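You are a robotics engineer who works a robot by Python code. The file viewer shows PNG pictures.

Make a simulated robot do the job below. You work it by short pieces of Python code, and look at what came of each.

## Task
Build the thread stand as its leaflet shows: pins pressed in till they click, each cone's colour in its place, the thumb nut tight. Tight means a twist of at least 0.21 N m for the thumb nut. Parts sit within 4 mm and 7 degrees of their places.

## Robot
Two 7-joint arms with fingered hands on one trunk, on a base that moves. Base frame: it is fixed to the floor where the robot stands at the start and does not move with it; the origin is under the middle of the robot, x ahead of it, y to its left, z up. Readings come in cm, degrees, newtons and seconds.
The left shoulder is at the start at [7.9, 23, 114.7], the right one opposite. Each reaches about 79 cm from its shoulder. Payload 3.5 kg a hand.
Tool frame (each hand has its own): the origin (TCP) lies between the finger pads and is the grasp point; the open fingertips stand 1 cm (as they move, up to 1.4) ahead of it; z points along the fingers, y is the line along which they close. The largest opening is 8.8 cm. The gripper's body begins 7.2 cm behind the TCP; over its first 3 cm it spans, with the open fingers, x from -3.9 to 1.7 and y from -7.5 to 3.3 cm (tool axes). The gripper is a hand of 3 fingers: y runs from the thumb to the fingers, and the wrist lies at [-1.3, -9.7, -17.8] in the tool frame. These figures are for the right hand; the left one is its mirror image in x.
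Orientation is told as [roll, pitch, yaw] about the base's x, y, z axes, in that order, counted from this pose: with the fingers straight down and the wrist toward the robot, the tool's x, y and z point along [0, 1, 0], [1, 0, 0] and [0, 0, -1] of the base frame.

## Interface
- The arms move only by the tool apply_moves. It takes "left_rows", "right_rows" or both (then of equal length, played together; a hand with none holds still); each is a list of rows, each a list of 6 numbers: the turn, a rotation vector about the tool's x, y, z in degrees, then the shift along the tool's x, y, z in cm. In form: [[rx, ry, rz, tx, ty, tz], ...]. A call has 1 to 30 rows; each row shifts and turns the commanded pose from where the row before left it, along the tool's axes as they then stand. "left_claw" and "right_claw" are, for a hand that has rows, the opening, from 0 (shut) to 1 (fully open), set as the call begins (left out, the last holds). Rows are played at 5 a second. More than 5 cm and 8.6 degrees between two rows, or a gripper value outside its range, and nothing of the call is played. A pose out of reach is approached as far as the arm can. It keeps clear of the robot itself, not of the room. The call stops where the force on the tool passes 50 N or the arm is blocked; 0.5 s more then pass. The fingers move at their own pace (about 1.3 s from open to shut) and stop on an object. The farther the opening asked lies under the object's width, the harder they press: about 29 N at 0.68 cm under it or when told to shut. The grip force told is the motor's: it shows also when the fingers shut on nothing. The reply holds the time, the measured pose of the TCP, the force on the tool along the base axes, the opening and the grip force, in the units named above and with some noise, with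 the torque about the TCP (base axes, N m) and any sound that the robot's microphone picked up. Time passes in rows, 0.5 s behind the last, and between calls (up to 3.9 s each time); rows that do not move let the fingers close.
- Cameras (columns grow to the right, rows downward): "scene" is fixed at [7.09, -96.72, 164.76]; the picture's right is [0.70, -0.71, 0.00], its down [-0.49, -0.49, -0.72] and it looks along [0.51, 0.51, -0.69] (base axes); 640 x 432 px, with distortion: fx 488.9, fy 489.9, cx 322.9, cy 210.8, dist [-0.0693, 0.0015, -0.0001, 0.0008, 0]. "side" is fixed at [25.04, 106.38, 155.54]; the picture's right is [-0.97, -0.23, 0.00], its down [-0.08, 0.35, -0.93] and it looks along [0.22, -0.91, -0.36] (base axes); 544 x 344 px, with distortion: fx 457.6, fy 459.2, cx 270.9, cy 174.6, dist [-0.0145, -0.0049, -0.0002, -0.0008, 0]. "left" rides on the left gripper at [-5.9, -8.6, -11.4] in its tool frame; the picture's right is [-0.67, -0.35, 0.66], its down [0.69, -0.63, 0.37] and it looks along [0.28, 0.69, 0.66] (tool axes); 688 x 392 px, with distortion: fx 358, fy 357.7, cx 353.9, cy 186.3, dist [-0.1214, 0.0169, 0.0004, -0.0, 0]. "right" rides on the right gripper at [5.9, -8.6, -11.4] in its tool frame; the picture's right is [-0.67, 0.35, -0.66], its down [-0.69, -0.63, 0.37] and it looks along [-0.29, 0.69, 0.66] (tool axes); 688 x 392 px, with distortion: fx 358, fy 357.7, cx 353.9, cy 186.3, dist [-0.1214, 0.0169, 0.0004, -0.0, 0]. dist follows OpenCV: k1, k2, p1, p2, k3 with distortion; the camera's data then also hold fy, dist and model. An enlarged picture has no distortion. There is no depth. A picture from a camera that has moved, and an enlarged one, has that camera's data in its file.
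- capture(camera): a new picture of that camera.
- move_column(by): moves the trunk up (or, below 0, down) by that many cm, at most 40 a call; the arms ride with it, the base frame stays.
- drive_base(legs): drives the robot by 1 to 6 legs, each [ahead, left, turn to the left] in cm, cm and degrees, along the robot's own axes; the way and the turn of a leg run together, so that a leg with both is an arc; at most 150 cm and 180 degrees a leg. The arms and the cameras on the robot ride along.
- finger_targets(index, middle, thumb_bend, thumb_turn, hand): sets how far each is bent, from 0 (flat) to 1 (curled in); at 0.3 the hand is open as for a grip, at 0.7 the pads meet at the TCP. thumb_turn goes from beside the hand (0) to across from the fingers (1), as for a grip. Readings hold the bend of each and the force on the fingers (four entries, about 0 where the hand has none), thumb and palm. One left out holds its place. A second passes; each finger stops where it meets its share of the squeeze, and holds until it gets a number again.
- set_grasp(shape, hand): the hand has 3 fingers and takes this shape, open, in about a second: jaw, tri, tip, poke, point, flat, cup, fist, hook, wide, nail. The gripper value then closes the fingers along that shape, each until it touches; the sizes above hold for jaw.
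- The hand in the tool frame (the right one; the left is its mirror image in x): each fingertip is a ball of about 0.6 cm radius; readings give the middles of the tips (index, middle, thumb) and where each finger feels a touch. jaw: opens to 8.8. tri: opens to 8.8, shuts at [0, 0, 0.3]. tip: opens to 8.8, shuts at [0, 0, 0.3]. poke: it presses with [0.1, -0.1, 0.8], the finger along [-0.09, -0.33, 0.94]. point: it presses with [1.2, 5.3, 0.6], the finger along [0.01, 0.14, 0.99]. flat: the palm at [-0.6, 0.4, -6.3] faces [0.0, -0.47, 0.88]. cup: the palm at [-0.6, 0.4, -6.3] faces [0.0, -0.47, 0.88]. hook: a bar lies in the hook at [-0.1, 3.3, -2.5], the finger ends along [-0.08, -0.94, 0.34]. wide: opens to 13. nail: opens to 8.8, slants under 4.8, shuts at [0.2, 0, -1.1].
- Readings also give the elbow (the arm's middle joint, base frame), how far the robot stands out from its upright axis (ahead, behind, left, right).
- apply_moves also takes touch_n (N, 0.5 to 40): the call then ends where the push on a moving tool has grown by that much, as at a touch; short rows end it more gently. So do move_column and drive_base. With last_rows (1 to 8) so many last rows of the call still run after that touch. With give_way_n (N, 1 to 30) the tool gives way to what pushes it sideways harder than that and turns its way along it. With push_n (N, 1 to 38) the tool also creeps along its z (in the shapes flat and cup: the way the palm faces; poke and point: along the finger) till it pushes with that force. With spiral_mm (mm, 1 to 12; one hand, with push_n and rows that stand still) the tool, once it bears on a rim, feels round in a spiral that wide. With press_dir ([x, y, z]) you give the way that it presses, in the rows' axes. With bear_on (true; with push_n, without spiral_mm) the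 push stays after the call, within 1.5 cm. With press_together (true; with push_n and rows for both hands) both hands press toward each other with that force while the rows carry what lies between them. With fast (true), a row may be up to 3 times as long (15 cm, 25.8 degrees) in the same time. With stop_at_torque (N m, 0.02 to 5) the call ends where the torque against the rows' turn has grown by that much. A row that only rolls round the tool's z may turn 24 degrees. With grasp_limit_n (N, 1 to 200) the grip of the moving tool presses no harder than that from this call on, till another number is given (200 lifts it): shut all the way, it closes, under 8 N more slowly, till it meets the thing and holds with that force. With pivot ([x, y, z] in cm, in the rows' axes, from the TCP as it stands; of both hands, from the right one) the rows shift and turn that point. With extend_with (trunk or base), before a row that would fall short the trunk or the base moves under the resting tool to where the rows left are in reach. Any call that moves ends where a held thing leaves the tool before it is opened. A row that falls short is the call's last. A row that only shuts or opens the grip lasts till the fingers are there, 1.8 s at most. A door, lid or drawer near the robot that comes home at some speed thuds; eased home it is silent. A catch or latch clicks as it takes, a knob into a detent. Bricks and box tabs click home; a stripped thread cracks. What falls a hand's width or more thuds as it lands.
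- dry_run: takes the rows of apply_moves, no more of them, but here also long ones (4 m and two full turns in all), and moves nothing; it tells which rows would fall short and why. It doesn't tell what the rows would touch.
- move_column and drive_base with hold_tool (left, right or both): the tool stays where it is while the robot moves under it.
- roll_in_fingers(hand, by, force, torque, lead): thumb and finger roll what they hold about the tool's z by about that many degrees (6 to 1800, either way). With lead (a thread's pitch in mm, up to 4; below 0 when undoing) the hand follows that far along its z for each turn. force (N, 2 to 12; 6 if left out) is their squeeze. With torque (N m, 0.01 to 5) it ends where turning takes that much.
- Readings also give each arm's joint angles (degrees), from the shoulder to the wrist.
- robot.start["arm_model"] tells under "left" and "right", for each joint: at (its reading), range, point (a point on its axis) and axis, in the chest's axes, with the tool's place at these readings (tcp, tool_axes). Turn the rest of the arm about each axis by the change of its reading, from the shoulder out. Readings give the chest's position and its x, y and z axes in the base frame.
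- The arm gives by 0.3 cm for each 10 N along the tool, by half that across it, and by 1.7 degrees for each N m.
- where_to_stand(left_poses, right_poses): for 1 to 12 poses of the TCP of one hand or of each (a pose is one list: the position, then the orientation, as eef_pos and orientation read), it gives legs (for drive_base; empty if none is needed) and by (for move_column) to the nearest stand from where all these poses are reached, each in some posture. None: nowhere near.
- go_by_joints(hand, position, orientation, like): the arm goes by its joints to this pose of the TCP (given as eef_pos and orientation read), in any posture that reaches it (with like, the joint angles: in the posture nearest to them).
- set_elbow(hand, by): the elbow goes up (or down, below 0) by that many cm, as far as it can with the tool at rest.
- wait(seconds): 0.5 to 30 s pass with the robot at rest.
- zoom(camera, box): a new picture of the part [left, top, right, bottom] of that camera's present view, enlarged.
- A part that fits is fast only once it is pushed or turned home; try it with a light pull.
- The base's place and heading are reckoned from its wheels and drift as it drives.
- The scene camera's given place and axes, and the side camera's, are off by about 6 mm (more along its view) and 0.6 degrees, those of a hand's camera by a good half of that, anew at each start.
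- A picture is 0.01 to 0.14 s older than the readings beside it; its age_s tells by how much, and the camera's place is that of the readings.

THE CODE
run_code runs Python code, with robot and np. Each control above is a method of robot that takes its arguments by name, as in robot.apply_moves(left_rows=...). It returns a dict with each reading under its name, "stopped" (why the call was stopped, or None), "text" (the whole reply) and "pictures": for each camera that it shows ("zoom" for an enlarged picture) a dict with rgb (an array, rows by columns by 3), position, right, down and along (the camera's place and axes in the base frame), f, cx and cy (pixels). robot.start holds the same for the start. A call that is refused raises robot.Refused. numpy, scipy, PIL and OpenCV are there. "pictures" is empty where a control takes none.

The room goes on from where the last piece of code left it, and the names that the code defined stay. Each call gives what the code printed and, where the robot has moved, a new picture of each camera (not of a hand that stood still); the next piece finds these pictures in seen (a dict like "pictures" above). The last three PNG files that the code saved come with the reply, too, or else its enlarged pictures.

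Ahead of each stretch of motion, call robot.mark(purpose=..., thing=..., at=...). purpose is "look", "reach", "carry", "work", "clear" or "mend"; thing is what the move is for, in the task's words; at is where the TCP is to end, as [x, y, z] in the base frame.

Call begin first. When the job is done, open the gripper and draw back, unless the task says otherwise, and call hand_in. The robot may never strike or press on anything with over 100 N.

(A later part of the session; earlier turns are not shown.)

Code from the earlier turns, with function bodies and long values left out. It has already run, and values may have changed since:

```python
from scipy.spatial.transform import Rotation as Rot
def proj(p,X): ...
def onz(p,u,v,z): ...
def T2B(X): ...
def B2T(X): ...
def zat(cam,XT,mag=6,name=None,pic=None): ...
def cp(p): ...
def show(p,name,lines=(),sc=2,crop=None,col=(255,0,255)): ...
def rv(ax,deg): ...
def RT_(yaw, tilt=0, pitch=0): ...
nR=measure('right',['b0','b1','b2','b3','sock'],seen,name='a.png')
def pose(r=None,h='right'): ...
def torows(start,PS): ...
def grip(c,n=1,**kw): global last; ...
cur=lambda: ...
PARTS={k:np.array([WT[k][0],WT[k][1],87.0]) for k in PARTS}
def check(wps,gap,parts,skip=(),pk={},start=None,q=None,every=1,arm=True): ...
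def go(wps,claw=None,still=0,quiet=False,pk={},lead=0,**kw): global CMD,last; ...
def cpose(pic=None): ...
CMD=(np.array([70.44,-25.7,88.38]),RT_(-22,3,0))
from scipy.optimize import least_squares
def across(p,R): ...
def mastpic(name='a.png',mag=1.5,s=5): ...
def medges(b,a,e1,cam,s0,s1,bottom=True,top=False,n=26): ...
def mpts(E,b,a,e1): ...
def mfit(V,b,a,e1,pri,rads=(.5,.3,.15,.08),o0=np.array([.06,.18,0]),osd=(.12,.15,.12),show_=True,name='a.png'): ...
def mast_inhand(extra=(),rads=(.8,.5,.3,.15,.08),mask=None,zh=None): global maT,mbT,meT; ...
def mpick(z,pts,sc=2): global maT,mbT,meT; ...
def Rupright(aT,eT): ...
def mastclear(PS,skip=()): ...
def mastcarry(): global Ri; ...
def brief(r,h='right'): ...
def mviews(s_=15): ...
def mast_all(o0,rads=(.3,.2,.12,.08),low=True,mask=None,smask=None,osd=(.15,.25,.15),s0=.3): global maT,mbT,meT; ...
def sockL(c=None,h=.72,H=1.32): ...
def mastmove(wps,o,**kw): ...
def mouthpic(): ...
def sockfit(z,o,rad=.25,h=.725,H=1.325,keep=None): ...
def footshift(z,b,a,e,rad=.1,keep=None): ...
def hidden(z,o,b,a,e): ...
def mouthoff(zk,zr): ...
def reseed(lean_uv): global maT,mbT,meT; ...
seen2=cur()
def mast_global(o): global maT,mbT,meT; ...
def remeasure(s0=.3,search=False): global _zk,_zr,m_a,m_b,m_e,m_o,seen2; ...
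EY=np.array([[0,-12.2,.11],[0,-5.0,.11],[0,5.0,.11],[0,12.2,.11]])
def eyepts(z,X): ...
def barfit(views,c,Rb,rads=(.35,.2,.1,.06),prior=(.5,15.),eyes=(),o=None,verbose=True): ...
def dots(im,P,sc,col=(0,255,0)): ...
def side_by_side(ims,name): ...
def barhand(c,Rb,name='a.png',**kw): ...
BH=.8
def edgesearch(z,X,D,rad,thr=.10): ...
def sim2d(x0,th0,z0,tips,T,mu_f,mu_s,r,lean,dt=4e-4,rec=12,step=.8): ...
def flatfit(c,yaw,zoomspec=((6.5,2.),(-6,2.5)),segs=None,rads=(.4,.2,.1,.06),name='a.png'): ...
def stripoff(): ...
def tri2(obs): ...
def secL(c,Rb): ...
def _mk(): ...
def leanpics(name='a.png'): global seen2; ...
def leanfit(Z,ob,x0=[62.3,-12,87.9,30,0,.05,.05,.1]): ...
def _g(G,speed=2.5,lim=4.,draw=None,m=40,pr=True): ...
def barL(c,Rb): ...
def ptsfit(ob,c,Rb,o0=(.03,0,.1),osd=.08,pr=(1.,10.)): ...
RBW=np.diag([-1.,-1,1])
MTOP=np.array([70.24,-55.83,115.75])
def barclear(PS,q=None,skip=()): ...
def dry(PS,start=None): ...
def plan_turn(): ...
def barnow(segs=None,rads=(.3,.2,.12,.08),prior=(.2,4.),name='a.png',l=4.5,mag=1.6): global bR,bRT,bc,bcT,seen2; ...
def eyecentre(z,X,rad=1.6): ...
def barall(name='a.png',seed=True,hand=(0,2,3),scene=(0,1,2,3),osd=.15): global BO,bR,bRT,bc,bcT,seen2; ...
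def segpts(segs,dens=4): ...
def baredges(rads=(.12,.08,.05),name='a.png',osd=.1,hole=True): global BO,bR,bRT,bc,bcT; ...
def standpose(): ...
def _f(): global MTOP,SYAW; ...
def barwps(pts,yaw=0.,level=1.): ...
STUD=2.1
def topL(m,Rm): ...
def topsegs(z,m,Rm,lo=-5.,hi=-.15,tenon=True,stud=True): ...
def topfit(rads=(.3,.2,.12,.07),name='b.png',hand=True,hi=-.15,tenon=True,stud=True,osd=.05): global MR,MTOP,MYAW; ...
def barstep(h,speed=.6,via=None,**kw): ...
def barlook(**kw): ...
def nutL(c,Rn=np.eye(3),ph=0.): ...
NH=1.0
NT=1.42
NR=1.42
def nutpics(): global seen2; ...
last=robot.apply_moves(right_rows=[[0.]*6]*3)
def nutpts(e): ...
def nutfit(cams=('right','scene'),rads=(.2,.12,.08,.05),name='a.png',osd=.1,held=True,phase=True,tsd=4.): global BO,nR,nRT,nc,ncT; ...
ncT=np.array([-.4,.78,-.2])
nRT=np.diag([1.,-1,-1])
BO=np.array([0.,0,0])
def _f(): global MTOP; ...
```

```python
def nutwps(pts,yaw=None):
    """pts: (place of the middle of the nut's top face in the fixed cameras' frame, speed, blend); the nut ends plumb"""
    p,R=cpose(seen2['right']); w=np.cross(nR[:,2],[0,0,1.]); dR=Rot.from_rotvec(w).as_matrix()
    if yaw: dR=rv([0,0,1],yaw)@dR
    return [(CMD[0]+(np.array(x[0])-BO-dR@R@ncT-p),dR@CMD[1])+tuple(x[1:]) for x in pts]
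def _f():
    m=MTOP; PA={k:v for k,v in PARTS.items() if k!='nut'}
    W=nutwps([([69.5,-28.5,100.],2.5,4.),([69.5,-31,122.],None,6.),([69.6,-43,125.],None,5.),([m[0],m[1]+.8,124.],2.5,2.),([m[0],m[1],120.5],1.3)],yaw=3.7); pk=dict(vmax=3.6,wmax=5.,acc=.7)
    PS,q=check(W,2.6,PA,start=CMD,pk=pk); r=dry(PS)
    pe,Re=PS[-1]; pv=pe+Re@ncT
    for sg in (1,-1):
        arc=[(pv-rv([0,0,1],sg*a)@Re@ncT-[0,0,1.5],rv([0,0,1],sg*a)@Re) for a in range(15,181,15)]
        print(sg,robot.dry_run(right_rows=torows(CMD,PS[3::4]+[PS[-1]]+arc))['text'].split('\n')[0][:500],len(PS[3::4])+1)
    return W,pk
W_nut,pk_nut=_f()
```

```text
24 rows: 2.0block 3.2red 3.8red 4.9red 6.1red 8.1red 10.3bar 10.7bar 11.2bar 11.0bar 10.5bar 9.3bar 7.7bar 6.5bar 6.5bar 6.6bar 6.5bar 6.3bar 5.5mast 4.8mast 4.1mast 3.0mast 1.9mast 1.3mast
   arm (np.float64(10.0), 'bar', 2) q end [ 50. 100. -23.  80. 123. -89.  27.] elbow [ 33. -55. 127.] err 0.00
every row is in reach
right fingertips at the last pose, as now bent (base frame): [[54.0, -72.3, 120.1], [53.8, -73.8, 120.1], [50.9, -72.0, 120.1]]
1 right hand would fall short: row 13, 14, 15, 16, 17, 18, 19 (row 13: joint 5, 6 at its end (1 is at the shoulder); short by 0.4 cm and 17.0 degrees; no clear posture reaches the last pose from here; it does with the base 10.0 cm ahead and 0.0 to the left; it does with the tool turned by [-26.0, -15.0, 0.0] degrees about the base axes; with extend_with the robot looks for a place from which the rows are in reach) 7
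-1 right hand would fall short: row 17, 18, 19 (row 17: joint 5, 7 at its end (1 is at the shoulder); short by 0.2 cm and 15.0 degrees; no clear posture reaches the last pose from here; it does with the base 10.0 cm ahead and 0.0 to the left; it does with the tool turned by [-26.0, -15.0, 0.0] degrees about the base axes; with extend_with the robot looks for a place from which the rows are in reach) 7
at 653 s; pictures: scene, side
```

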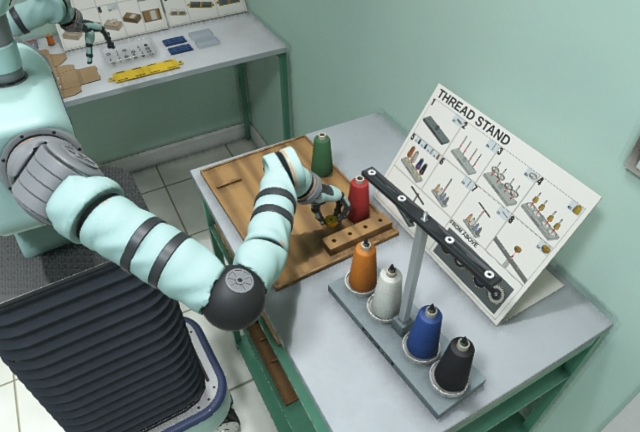

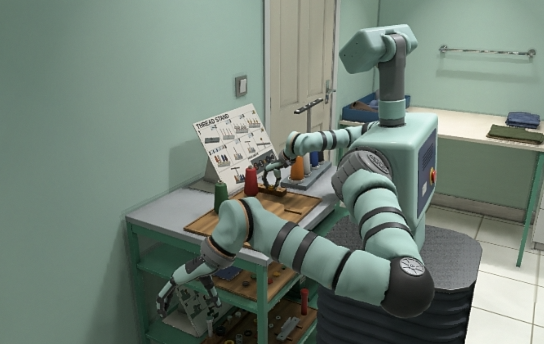

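```python
PARTS.pop('nut',None)
def nutlook(cams=('right','scene','side'),top=True,**kw):
    global seen2
    seen2=cur(); nutfit(cams=cams,phase=False,**kw)
    if top: topfit(rads=(.2,.12,.07),hand=False,hi=-2.,tenon=False,stud=False,name=None)
    b=nc+BO-nR[:,2]*NT; k=b[2]-MTOP[2]; print('>> collar - stud axis',(b-MTOP-MR[:,2]*k)[:2].round(3),'over the stud tip %.2f'%(k-STUD),'over the bar %.2f'%(k-BH))
    L=nutL(nc+BO,nR)+topL(MTOP,MR)[6:]
    side_by_side([show(zat('scene',MTOP+[0,0,2.5],10,pic=seen2),None,L,sc=1.1),show(zat('right',MTOP+[0,0,2.5]-BO,3,pic=seen2),None,[l-BO for l in L],sc=1.1)],'b.png')
go(W_nut,pk=pk_nut)
nutlook(osd=.2)
```

```text
rows 24 miss [-0.14 -0.36  0.08] [ 0.1 -0.  -0.3]
t 657.8 stop None | T [ 68.65 -56.62 120.38] ori [-0.8 -0.5 -0.4] F [0.14 0.24 0.1 ] M [-0.01  0.02 -0.02] gap 2.11 grip 5.9
   tips [[0.46, 2.19, 0.3], [-1.01, 2.4, 0.34], [0.04, -0.94, 0.16]] ff [3.1, 1.6, 0.0, 0.0, 4.2, 0.0] touch [[0.31, 1.92, 0.27], [-0.81, 1.98, 0.36], [-0.19, -0.47, 0.3]]
   q [45.3, 98.8, -16.5, 80.4, 122.3, -90.3, 28.2] meanF None
nut in tool [-0.37  0.69 -0.3 ] | fixed cams [ 69.41 -56.95 120.46] lean deg [-0.1 -2.8] offset [ 0.02 -0.03 -0.22] inliers 176
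mast top [ 69.6  -56.53 115.75] yaw -1.0 offset [ 0.02 -0.03 -0.22] res 0.14
hole (underside) - mast axis: fixed [-0.05 -0.23]  hand [-0.05 -0.23]  over the shoulder -0.13
>> collar - stud axis [-0.19 -0.36] over the stud tip 1.19 over the bar 2.49
at 658 s; pictures: scene, right, side, a.png, b.png
```

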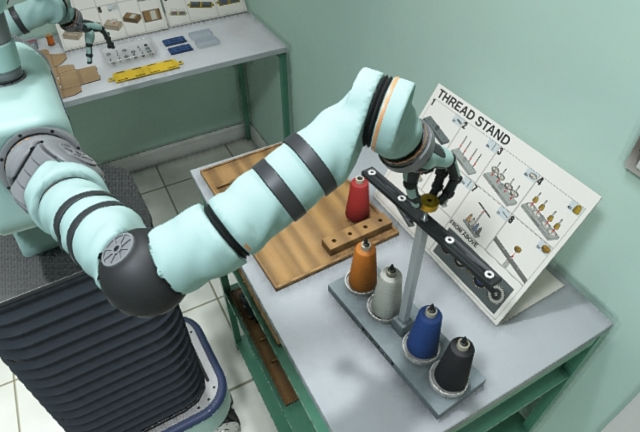

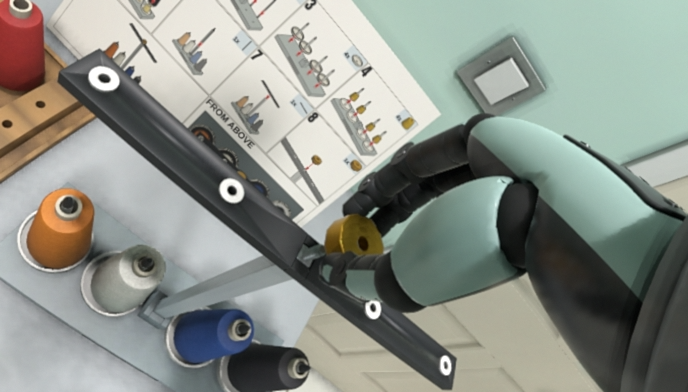

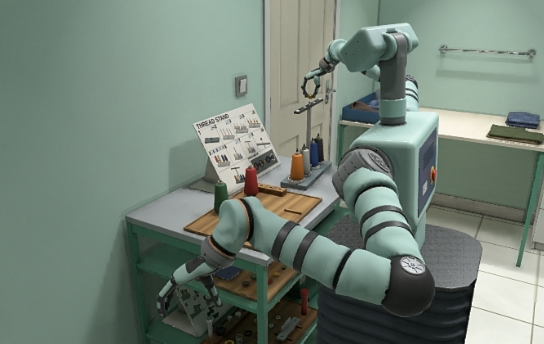

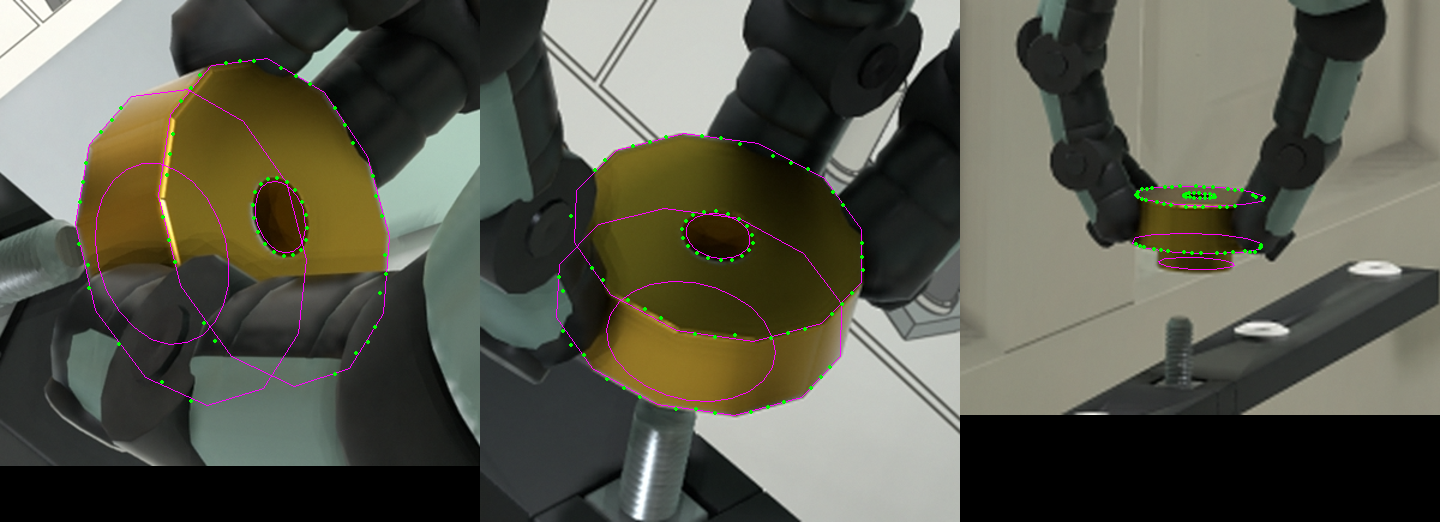

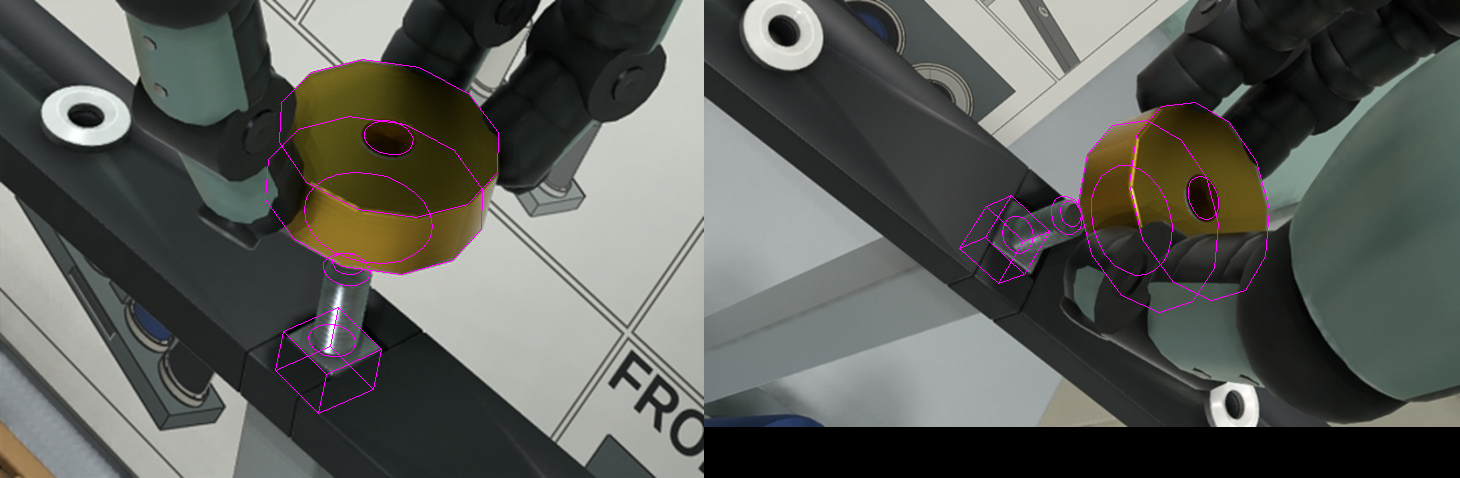

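```python
NT=1.5
def _f():
    T_=lambda h:MTOP+MR[:,2]*(STUD+NT+h)
    go(nutwps([(T_(.75),.45,.2),(T_(.3),.3)]),pk=dict(vmax=1.,wmax=2.),touch_n=1.5)
    nutlook(osd=.1)
_f()
```

```text
rows 5 miss [-0.05 -0.03  0.04] [ 0.4 -0.  -0.1]
t 659.3 stop None | T [ 68.9  -55.96 119.53] ori [-3.3 -0.4 -0.3] F [ 0.41  0.42 -0.8 ] M [-0.    0.01  0.  ] gap 2.11 grip 5.5
   tips [[0.46, 2.19, 0.3], [-1.01, 2.4, 0.34], [0.04, -0.94, 0.16]] ff [3.1, 1.6, 0.0, 0.1, 4.4, 0.0] touch [[0.31, 1.85, 0.36], [-0.8, 1.95, 0.35], [-0.16, -0.52, 0.28]]
   q [44.3, 99.0, -17.0, 83.4, 119.2, -88.5, 29.3] meanF None
nut in tool [-0.39  0.65 -0.26] | fixed cams [ 69.64 -56.46 119.55] lean deg [ 0.3 -0.5] offset [ 0.09  0.04 -0.12] inliers 172
mast top [ 69.6  -56.53 115.75] yaw -1.0 offset [ 0.09  0.04 -0.12] res 0.16
hole (underside) - mast axis: fixed [ 0.02 -0.16]  hand [ 0.02 -0.16]  over the shoulder -0.03
>> collar - stud axis [0.03 0.07] over the stud tip 0.20 over the bar 1.50
at 659 s; pictures: scene, right, side, a.png, b.png
```

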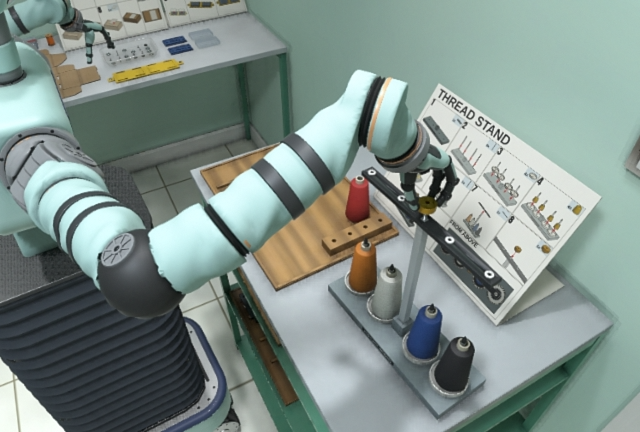

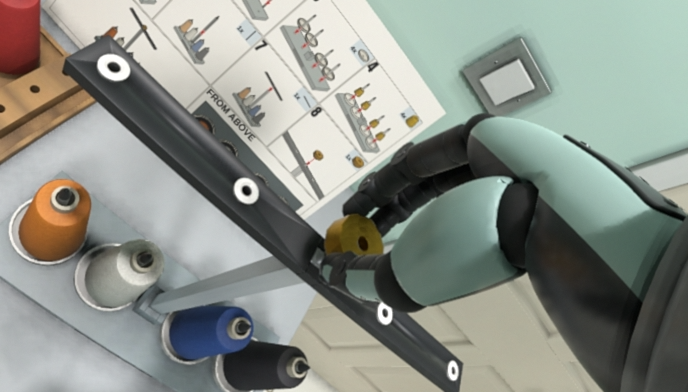

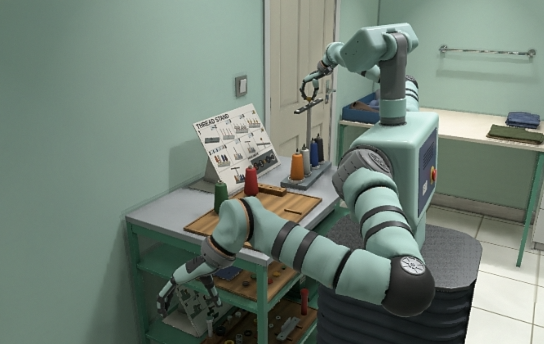

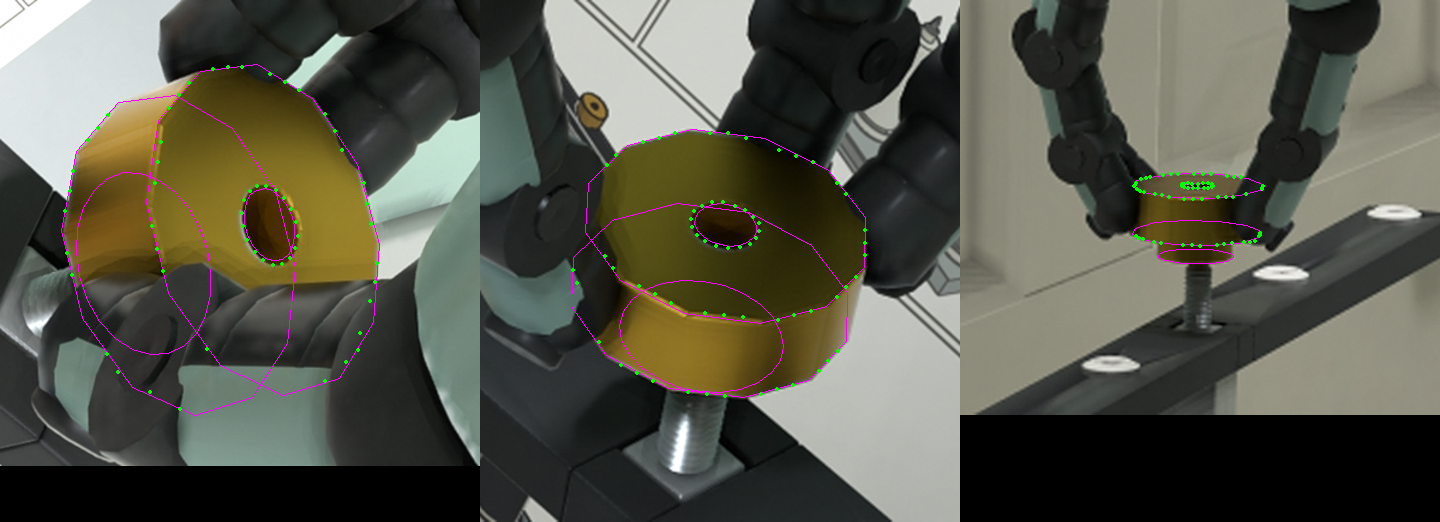

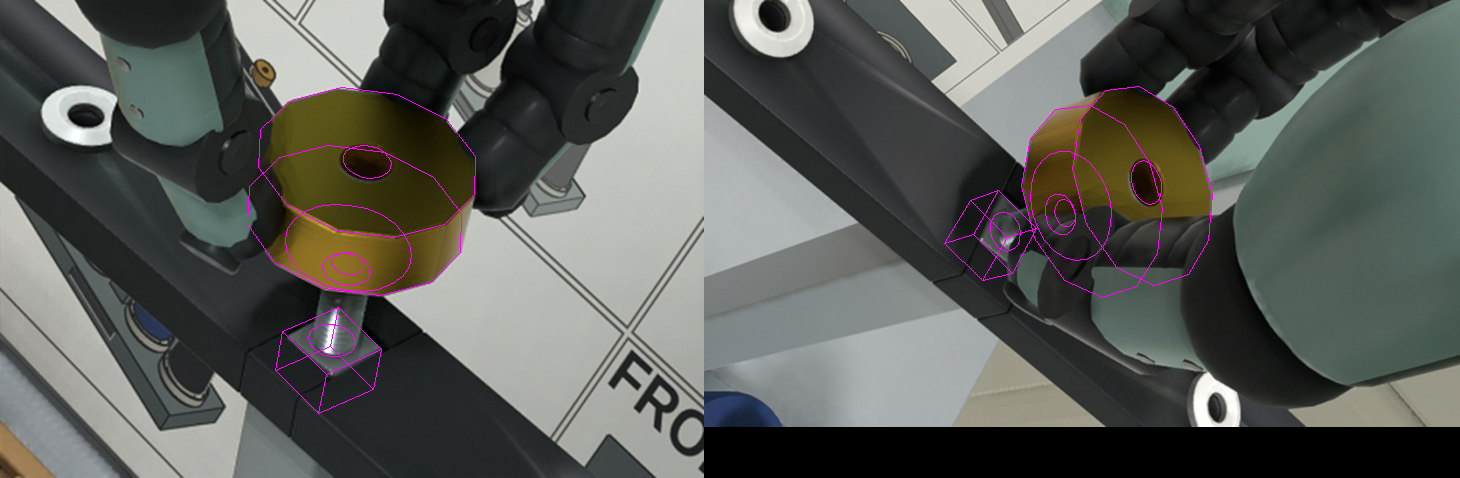

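```python
def _f():
    p=CMD[0]; go([(p+[-.03,-.08,-.12],CMD[1],.12,.03),(p+[-.03,-.08,-1.1],CMD[1],.12)],touch_n=1.4)
    nutlook(osd=.1)
_f()
```

```text
rows 10 miss [-0.05  0.    0.04] [ 0.3 -0.  -0.1]
t 662.3 stop stopped in row 10 (right hand): the force on the tool changed by as much as was asked; the commanded pose now lies on the row's line, as far along as the tool got | T [ 68.85 -56.02 118.44] ori [-3.3 -0.4 -0.3] F [ 0.47  0.95 -0.8 ] M [ 0.01  0.04 -0.03] gap 2.17 grip 5.6
   tips [[0.46, 2.19, 0.3], [-0.98, 2.44, 0.32], [0.04, -0.94, 0.16]] ff [2.6, 2.0, 0.0, 0.0, 4.4, 0.0] touch [[0.32, 1.81, 0.34], [-0.91, 2.01, 0.31], [-0.08, -0.46, 0.31]]
   q [41.3, 99.7, -16.5, 84.4, 118.8, -85.4, 28.3] meanF None
nut in tool [-0.37  0.58 -0.26] | fixed cams [ 69.61 -56.5  118.45] lean deg [ 0.7 -0. ] offset [-0.01 -0.04 -0.16] inliers 171
mast top [ 69.61 -56.45 115.75] yaw -0.9 offset [-0.01 -0.04 -0.16] res 0.16
hole (underside) - mast axis: fixed [-0.1  -0.32]  hand [-0.1  -0.32]  over the shoulder -0.07
>> collar - stud axis [-0.03 -0.06] over the stud tip -0.90 over the bar 0.40
at 662 s; pictures: scene, right, side, a.png, b.png
```

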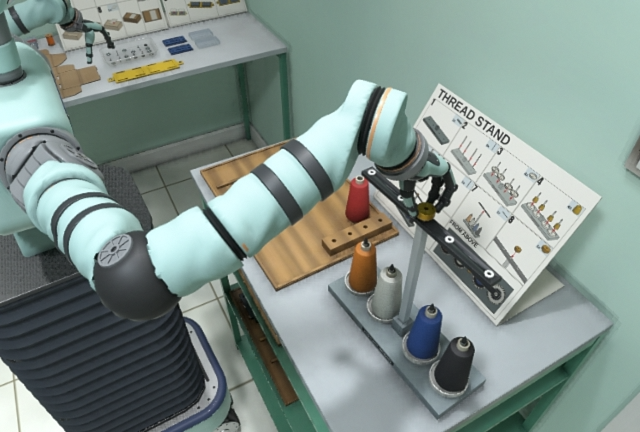

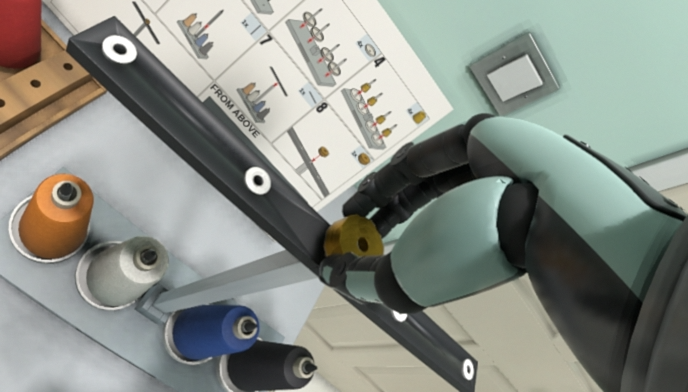

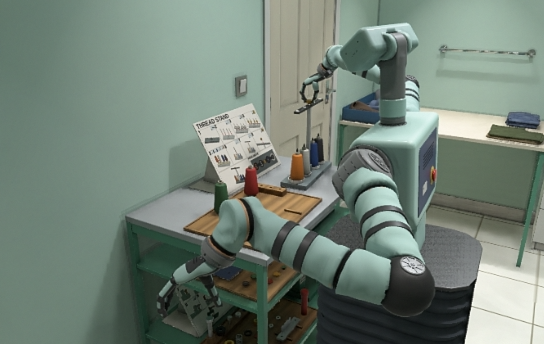

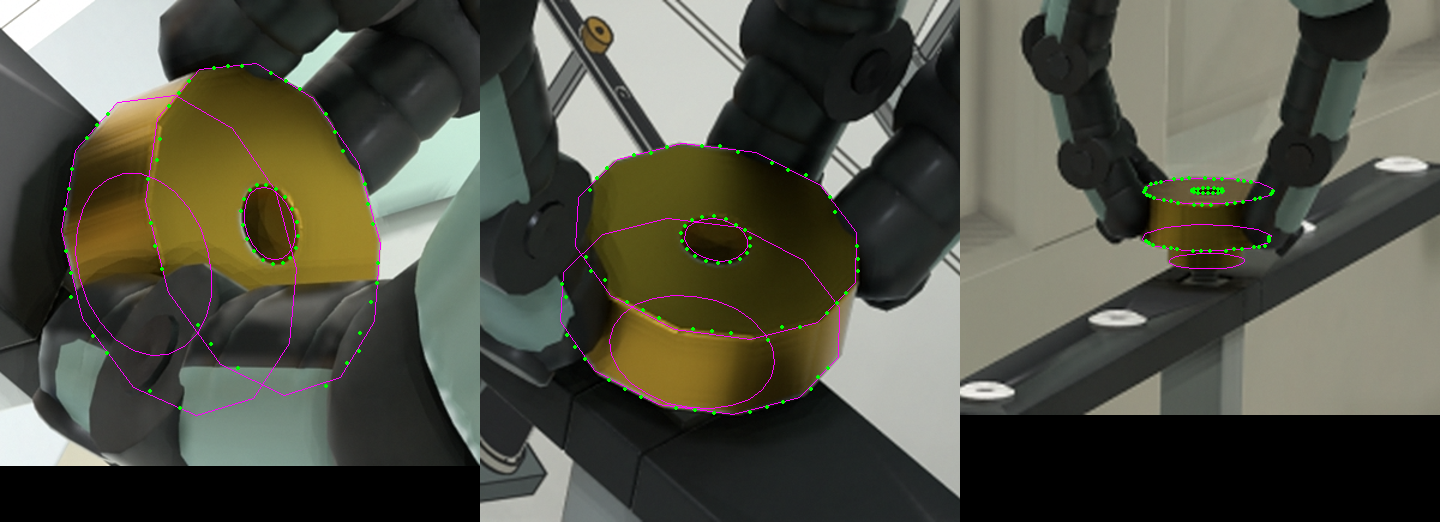

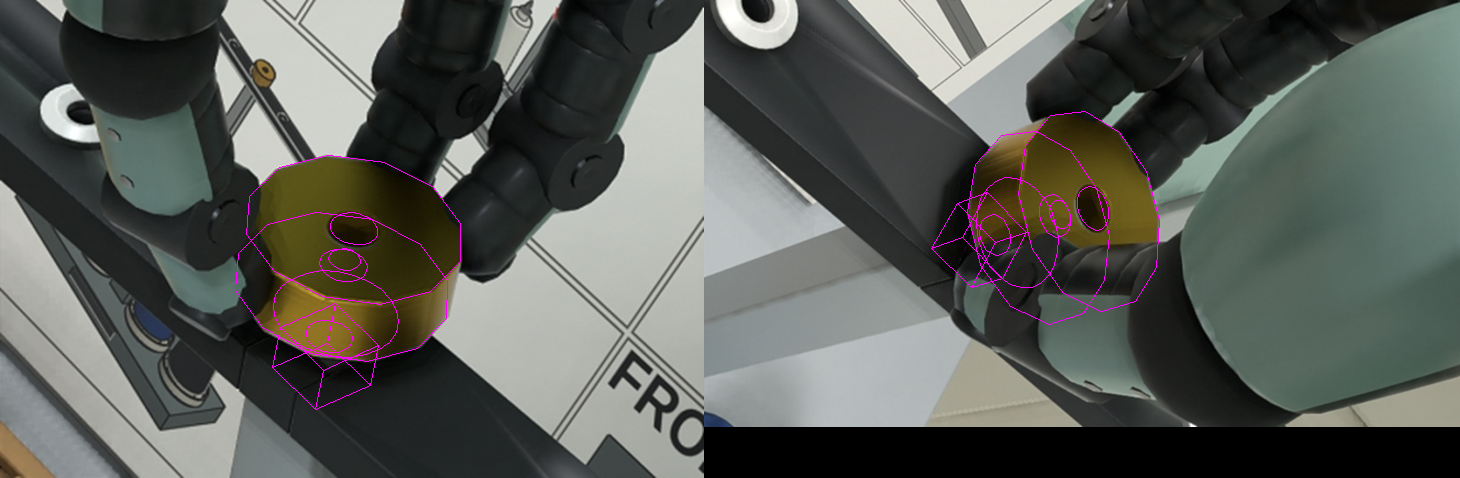

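```python
def _f():
    global last,CMD,seen2
    c=nc+BO; tgt=np.array([c[0],c[1],c[2]-.2])
    robot.mark(purpose='work',thing='thumb nut',at=list(map(float,T2B(tgt))))
    last=robot.set_grasp(shape='tip',hand='right'); brief(last)
    p,R=cpose(); go([(CMD[0]+tgt-BO-p,RT_(0),.4)],claw=3.8/8.8,pk=dict(vmax=.6,wmax=2.))
    seen2=cur(); nutfit(cams=('right','scene','side'),phase=False,held=False)
_f()
```

```text
t 663.2 stop None | T [ 68.79 -55.96 118.38] ori [-3.3 -0.5 -0.3] F [-0.51 -0.03  0.6 ] M [0.01 0.   0.02] gap 7.7 grip 0.1
   tips [[-0.06, 4.74, 0.2], [-0.78, -0.23, -3.74], [-0.08, -4.64, 0.21]] ff [0.0, 0.1, 0.1, 0.0, 0.1, 0.1] touch None
   q [41.4, 99.7, -16.5, 84.4, 118.8, -85.4, 28.4] meanF None
rows 3 miss [-0.02 -0.04 -0.2 ] [-0.4 -0.   0.2]
t 664.6 stop None | T [ 69.5  -56.37 118.27] ori [-0.4  0.   0.2] F [-0.16 -0.56 -0.5 ] M [-0.02  0.03  0.02] gap 4.23 grip 0.4
   tips [[0.02, 2.51, 0.3], [-0.77, -0.3, -4.07], [0.0, -2.91, 0.28]] ff [0.0, 0.0, 0.0, 0.1, 0.0, 0.0] touch None
   q [44.6, 96.7, -17.2, 80.1, 120.5, -88.7, 27.3] meanF None
nut in tool [-0.17 -0.04 -0.31] | fixed cams [ 69.64 -56.59 118.45] lean deg [ 0.4 -0.4] offset [ 0.16 -0.01 -0.24] inliers 199
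at 665 s; pictures: scene, right, side, a.png
```

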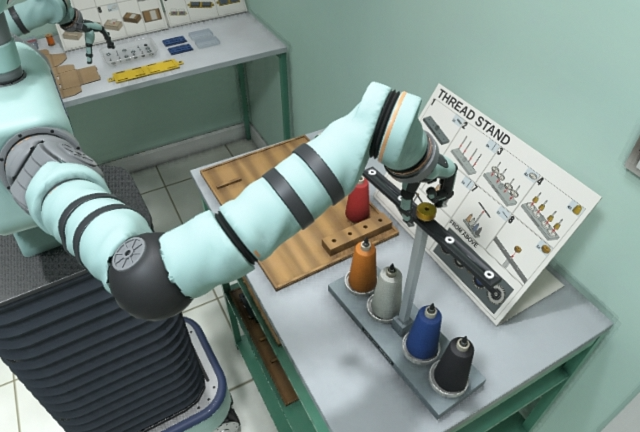

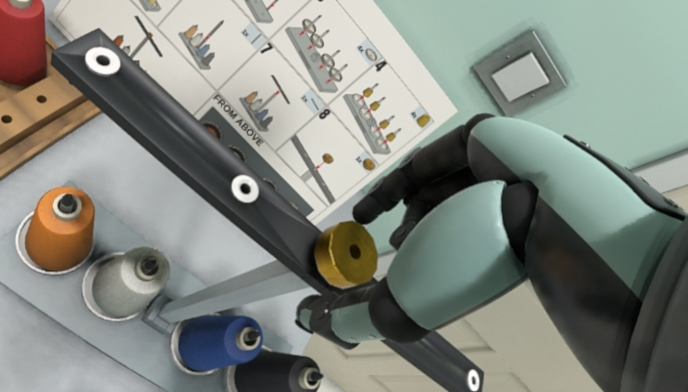

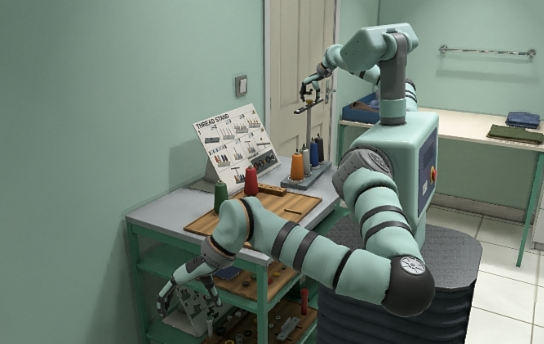

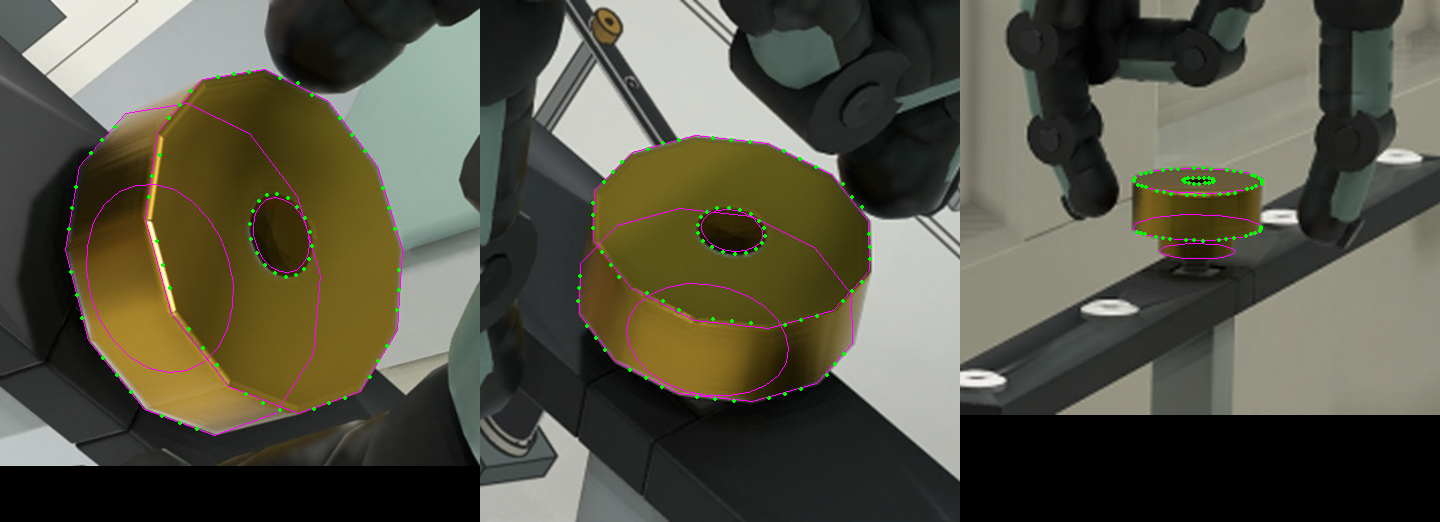

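```python
def roll(**kw):
    global last,CMD,seen2
    last=robot.roll_in_fingers(hand='right',**kw); brief(last); CMD=pose()
    print([l for l in last['text'].split('\n') if not l.startswith(('left_','right_','chest','stands','robot x','trunk','clock'))])
    seen2=cur(); nutfit(cams=('right','scene','side'),phase=True,held=False,osd=.2,rads=(.25,.15,.1,.06))
    print('collar over the bar %.2f'%((nc+BO)[2]-NT-MTOP[2]-BH))
roll(by=360,lead=1.,force=6.,torque=.1)
```

```text
t 688.0 stop None | T [ 69.55 -56.24 118.22] ori [-0.5  0.   0.2] F [-0.36 -0.2   1.  ] M [-0.02 -0.01 -0.01] gap 3.08 grip 0.0
   tips [[0.67, 1.92, 0.26], [-0.7, -0.35, -4.05], [-0.55, -2.16, 0.26]] ff [0.0, 0.0, 0.0, 0.1, 0.1, 0.0] touch None
   q [44.7, 96.5, -17.3, 80.1, 120.3, -88.7, 27.3] meanF [0.   0.03 0.  ]
   >> fingers rolled: 359.0
['fingers rolled: 359.0', 'strokes: 10']
nut in tool [-0.1  -0.13 -0.25] | fixed cams [ 69.62 -56.56 118.33] lean deg [ 0.1 -0.5] offset [ 0.16  0.02 -0.14] inliers 196
collar over the bar 0.28
at 688 s; pictures: scene, right, side, a.png
```

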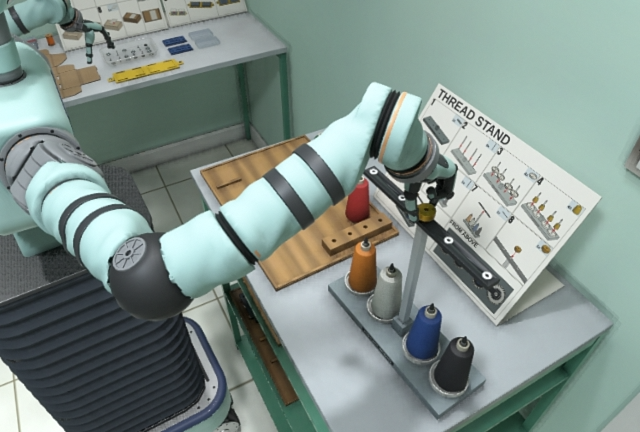

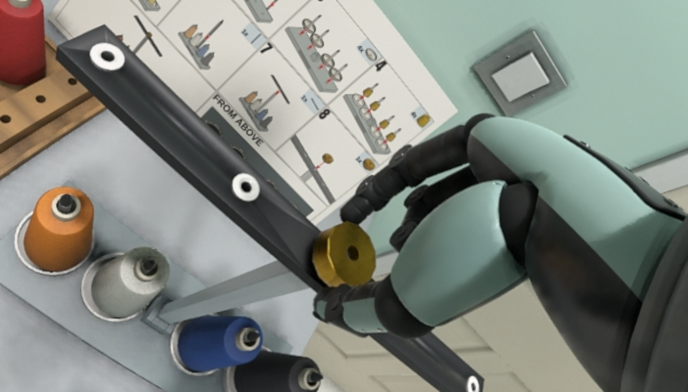

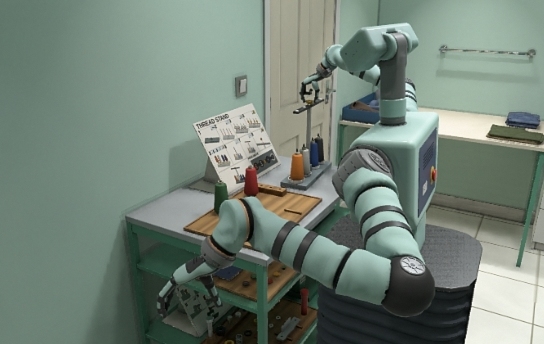

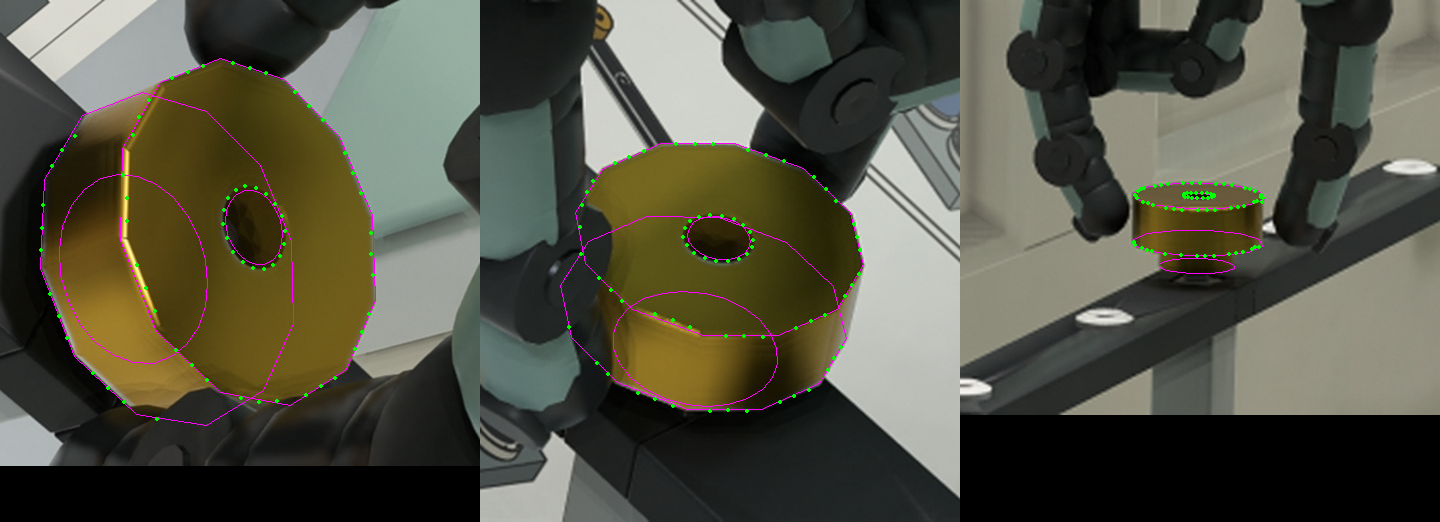

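```python
def baryaw():
    """the seated bar and the row of pins, from the fixed cameras"""
    Rb=rv([0,0,1],BYAW[0])@RBW; c=MTOP+[0,0,BH]; P=[]
    for k in range(4):
        X=c+Rb@EY[k]; z=zat('scene',X,12,pic=seen2); uv=eyecentre(z,X)
        if uv is not None: P.append(np.r_[B2T(onz(cp(z),*uv,c[2]+.17)),EY[k][1]])
    P=np.array(P); k=np.polyfit(P[:,1],P[:,0],1); BYAW[0]=-np.degrees(np.arctan(k[0])); print('bar yaw %.2f (stand %.2f)'%(BYAW[0],SYAW),P[:,:2].round(2).tolist())
BYAW=[2.]
baryaw()
roll(by=1080,lead=1.1,force=6.,torque=.1)
baryaw()
```

```text
bar yaw 1.20 (stand 3.50) [[69.29, -44.42], [69.65, -61.61], [69.8, -68.77]]
t 743.5 stop None | T [ 69.7  -56.32 118.  ] ori [-0.4  0.  -0.1] F [ 0.3  -0.75 -0.1 ] M [0.01 0.04 0.  ] gap 2.55 grip 0.0
   tips [[0.7, 2.07, 0.33], [-0.7, -0.35, -4.05], [-0.67, -2.05, 0.34]] ff [0.0, 0.0, 0.0, 0.0, 0.0, 0.0] touch None
   q [44.0, 96.6, -17.3, 80.4, 120.0, -87.9, 27.4] meanF [-0.03 -0.07  0.11]
   >> fingers rolled: 1078.0
['fingers rolled: 1078.0', 'strokes: 27']
nut in tool [-0.14 -0.19 -0.28] | fixed cams [ 69.58 -56.56 118.04] lean deg [ 0.  -0.4] offset [ 0.14 -0.01 -0.13] inliers 175
collar over the bar -0.01
bar yaw 1.15 (stand 3.50) [[69.27, -44.42], [69.61, -61.6], [69.76, -68.76]]
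at 744 s; pictures: scene, right, side, a.png
```

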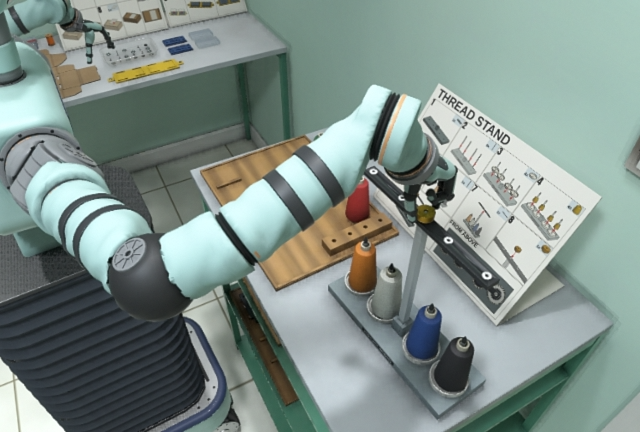

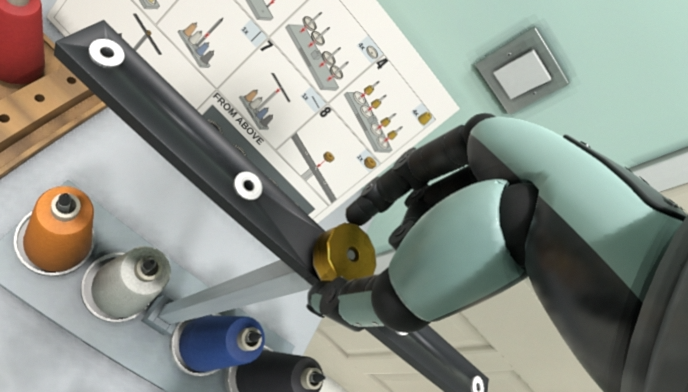

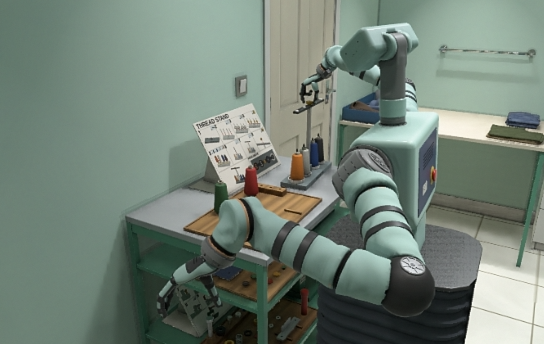

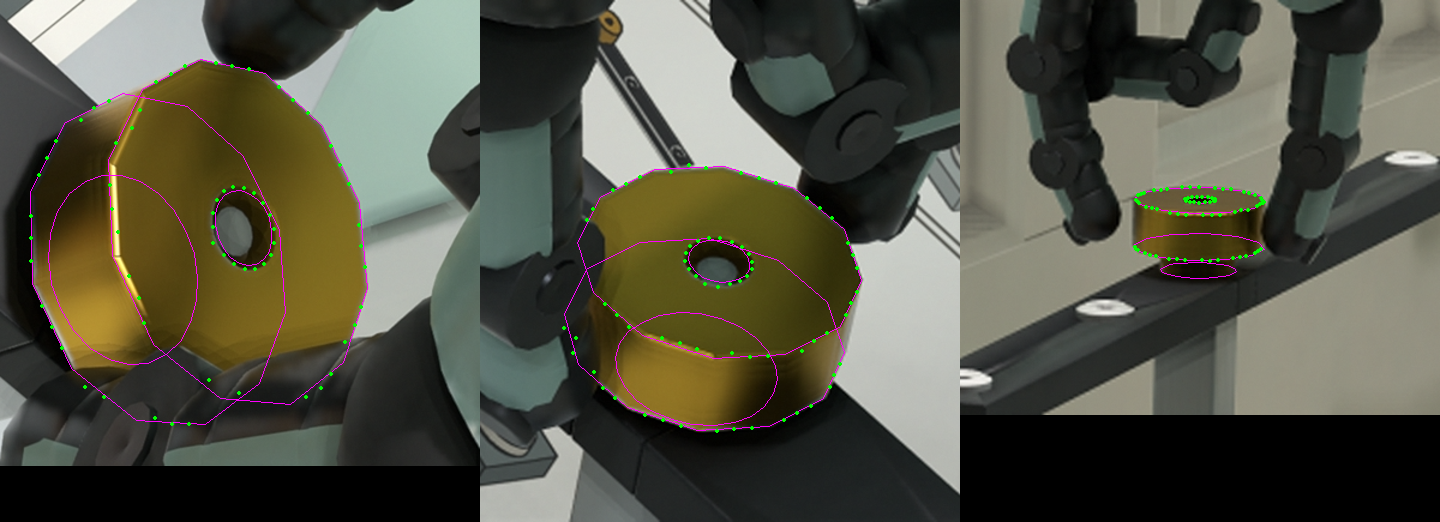

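```python
roll(by=540,lead=1.,force=6.,torque=.09)
baryaw()
```

```text
t 772.1 stop None | T [ 69.62 -56.32 117.8 ] ori [-0.4  0.  -0.1] F [ 0.31 -1.16 -0.5 ] M [-0.   -0.02  0.01] gap 2.56 grip 0.0
   tips [[0.49, 2.23, 0.35], [-0.67, -0.21, -3.76], [-0.54, -2.09, 0.27]] ff [0.1, 0.0, 0.1, 0.1, 0.1, 0.0] touch None
   q [43.6, 96.7, -17.2, 80.5, 120.0, -87.5, 27.3] meanF [-0.03 -0.01  0.14]
   >> fingers rolled: 538.0
['fingers rolled: 538.0', 'strokes: 13']
nut in tool [-0.13 -0.12 -0.43] | fixed cams [ 69.58 -56.54 118.04] lean deg [-0.1 -0.2] offset [ 0.05 -0.09 -0.1 ] inliers 189
collar over the bar -0.01
bar yaw 0.44 (stand 3.50) [[69.44, -44.39], [69.56, -61.58], [69.63, -68.74]]
at 772 s; pictures: scene, side, a.png
```

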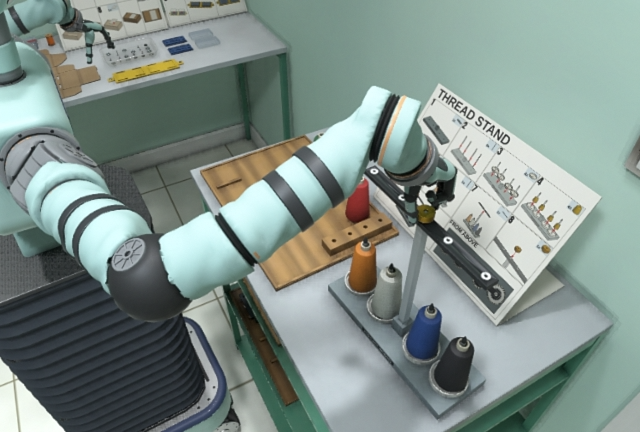

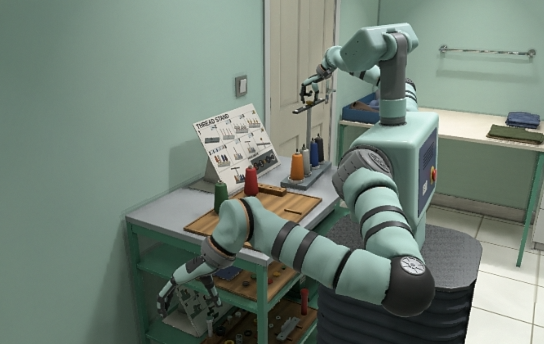

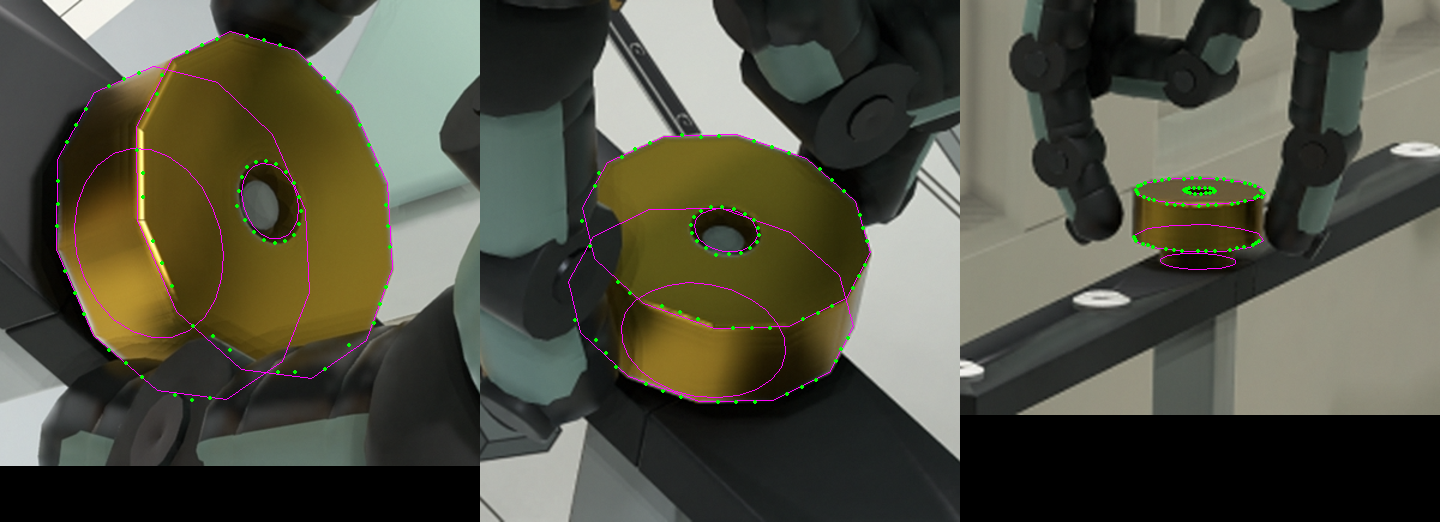

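```python
def _f():
    global seen2
    p,R=cpose(seen2['right']); tgt=nc+[.1,0,-.2]
    go([(CMD[0]+tgt-p,RT_(0),.3)],claw=3.6/8.8,quiet=True)
    grip(0,3,grasp_limit_n=30.)
    seen2=cur(); nutfit(cams=('right','scene','side'),phase=False,held=False,osd=.2,rads=(.25,.15,.1,.06)); print(last['right_moment'])
_f()
```

```text
rows 1 miss [-0.14 -0.11  0.05] [ 0.  -0.3  0. ]
t 774.5 stop None | T [ 69.57 -56.21 118.05] ori [-0.  -0.2  0.1] F [-0.36  6.01  0.4 ] M [ 0.02 -0.01  0.05] gap 1.69 grip 29.5
   tips [[0.18, 1.23, 0.21], [-0.69, -0.31, -4.77], [0.14, -1.44, 0.26]] ff [23.8, 0.1, 0.1, 0.0, 23.7, 0.1] touch [[-0.01, 0.89, 0.19], None, [0.06, -1.09, 0.2]]
   q [43.3, 97.0, -16.9, 80.3, 120.7, -87.3, 27.0] meanF [-0.32  2.05 -0.02]
nut in tool [ 0.05 -0.45 -0.64] | fixed cams [ 69.64 -56.52 118.09] lean deg [-0.2  1. ] offset [ 0.46 -0.47 -0.69] inliers 68
[0.02, -0.02, 0.05]
at 775 s; pictures: scene, right, side, a.png
```

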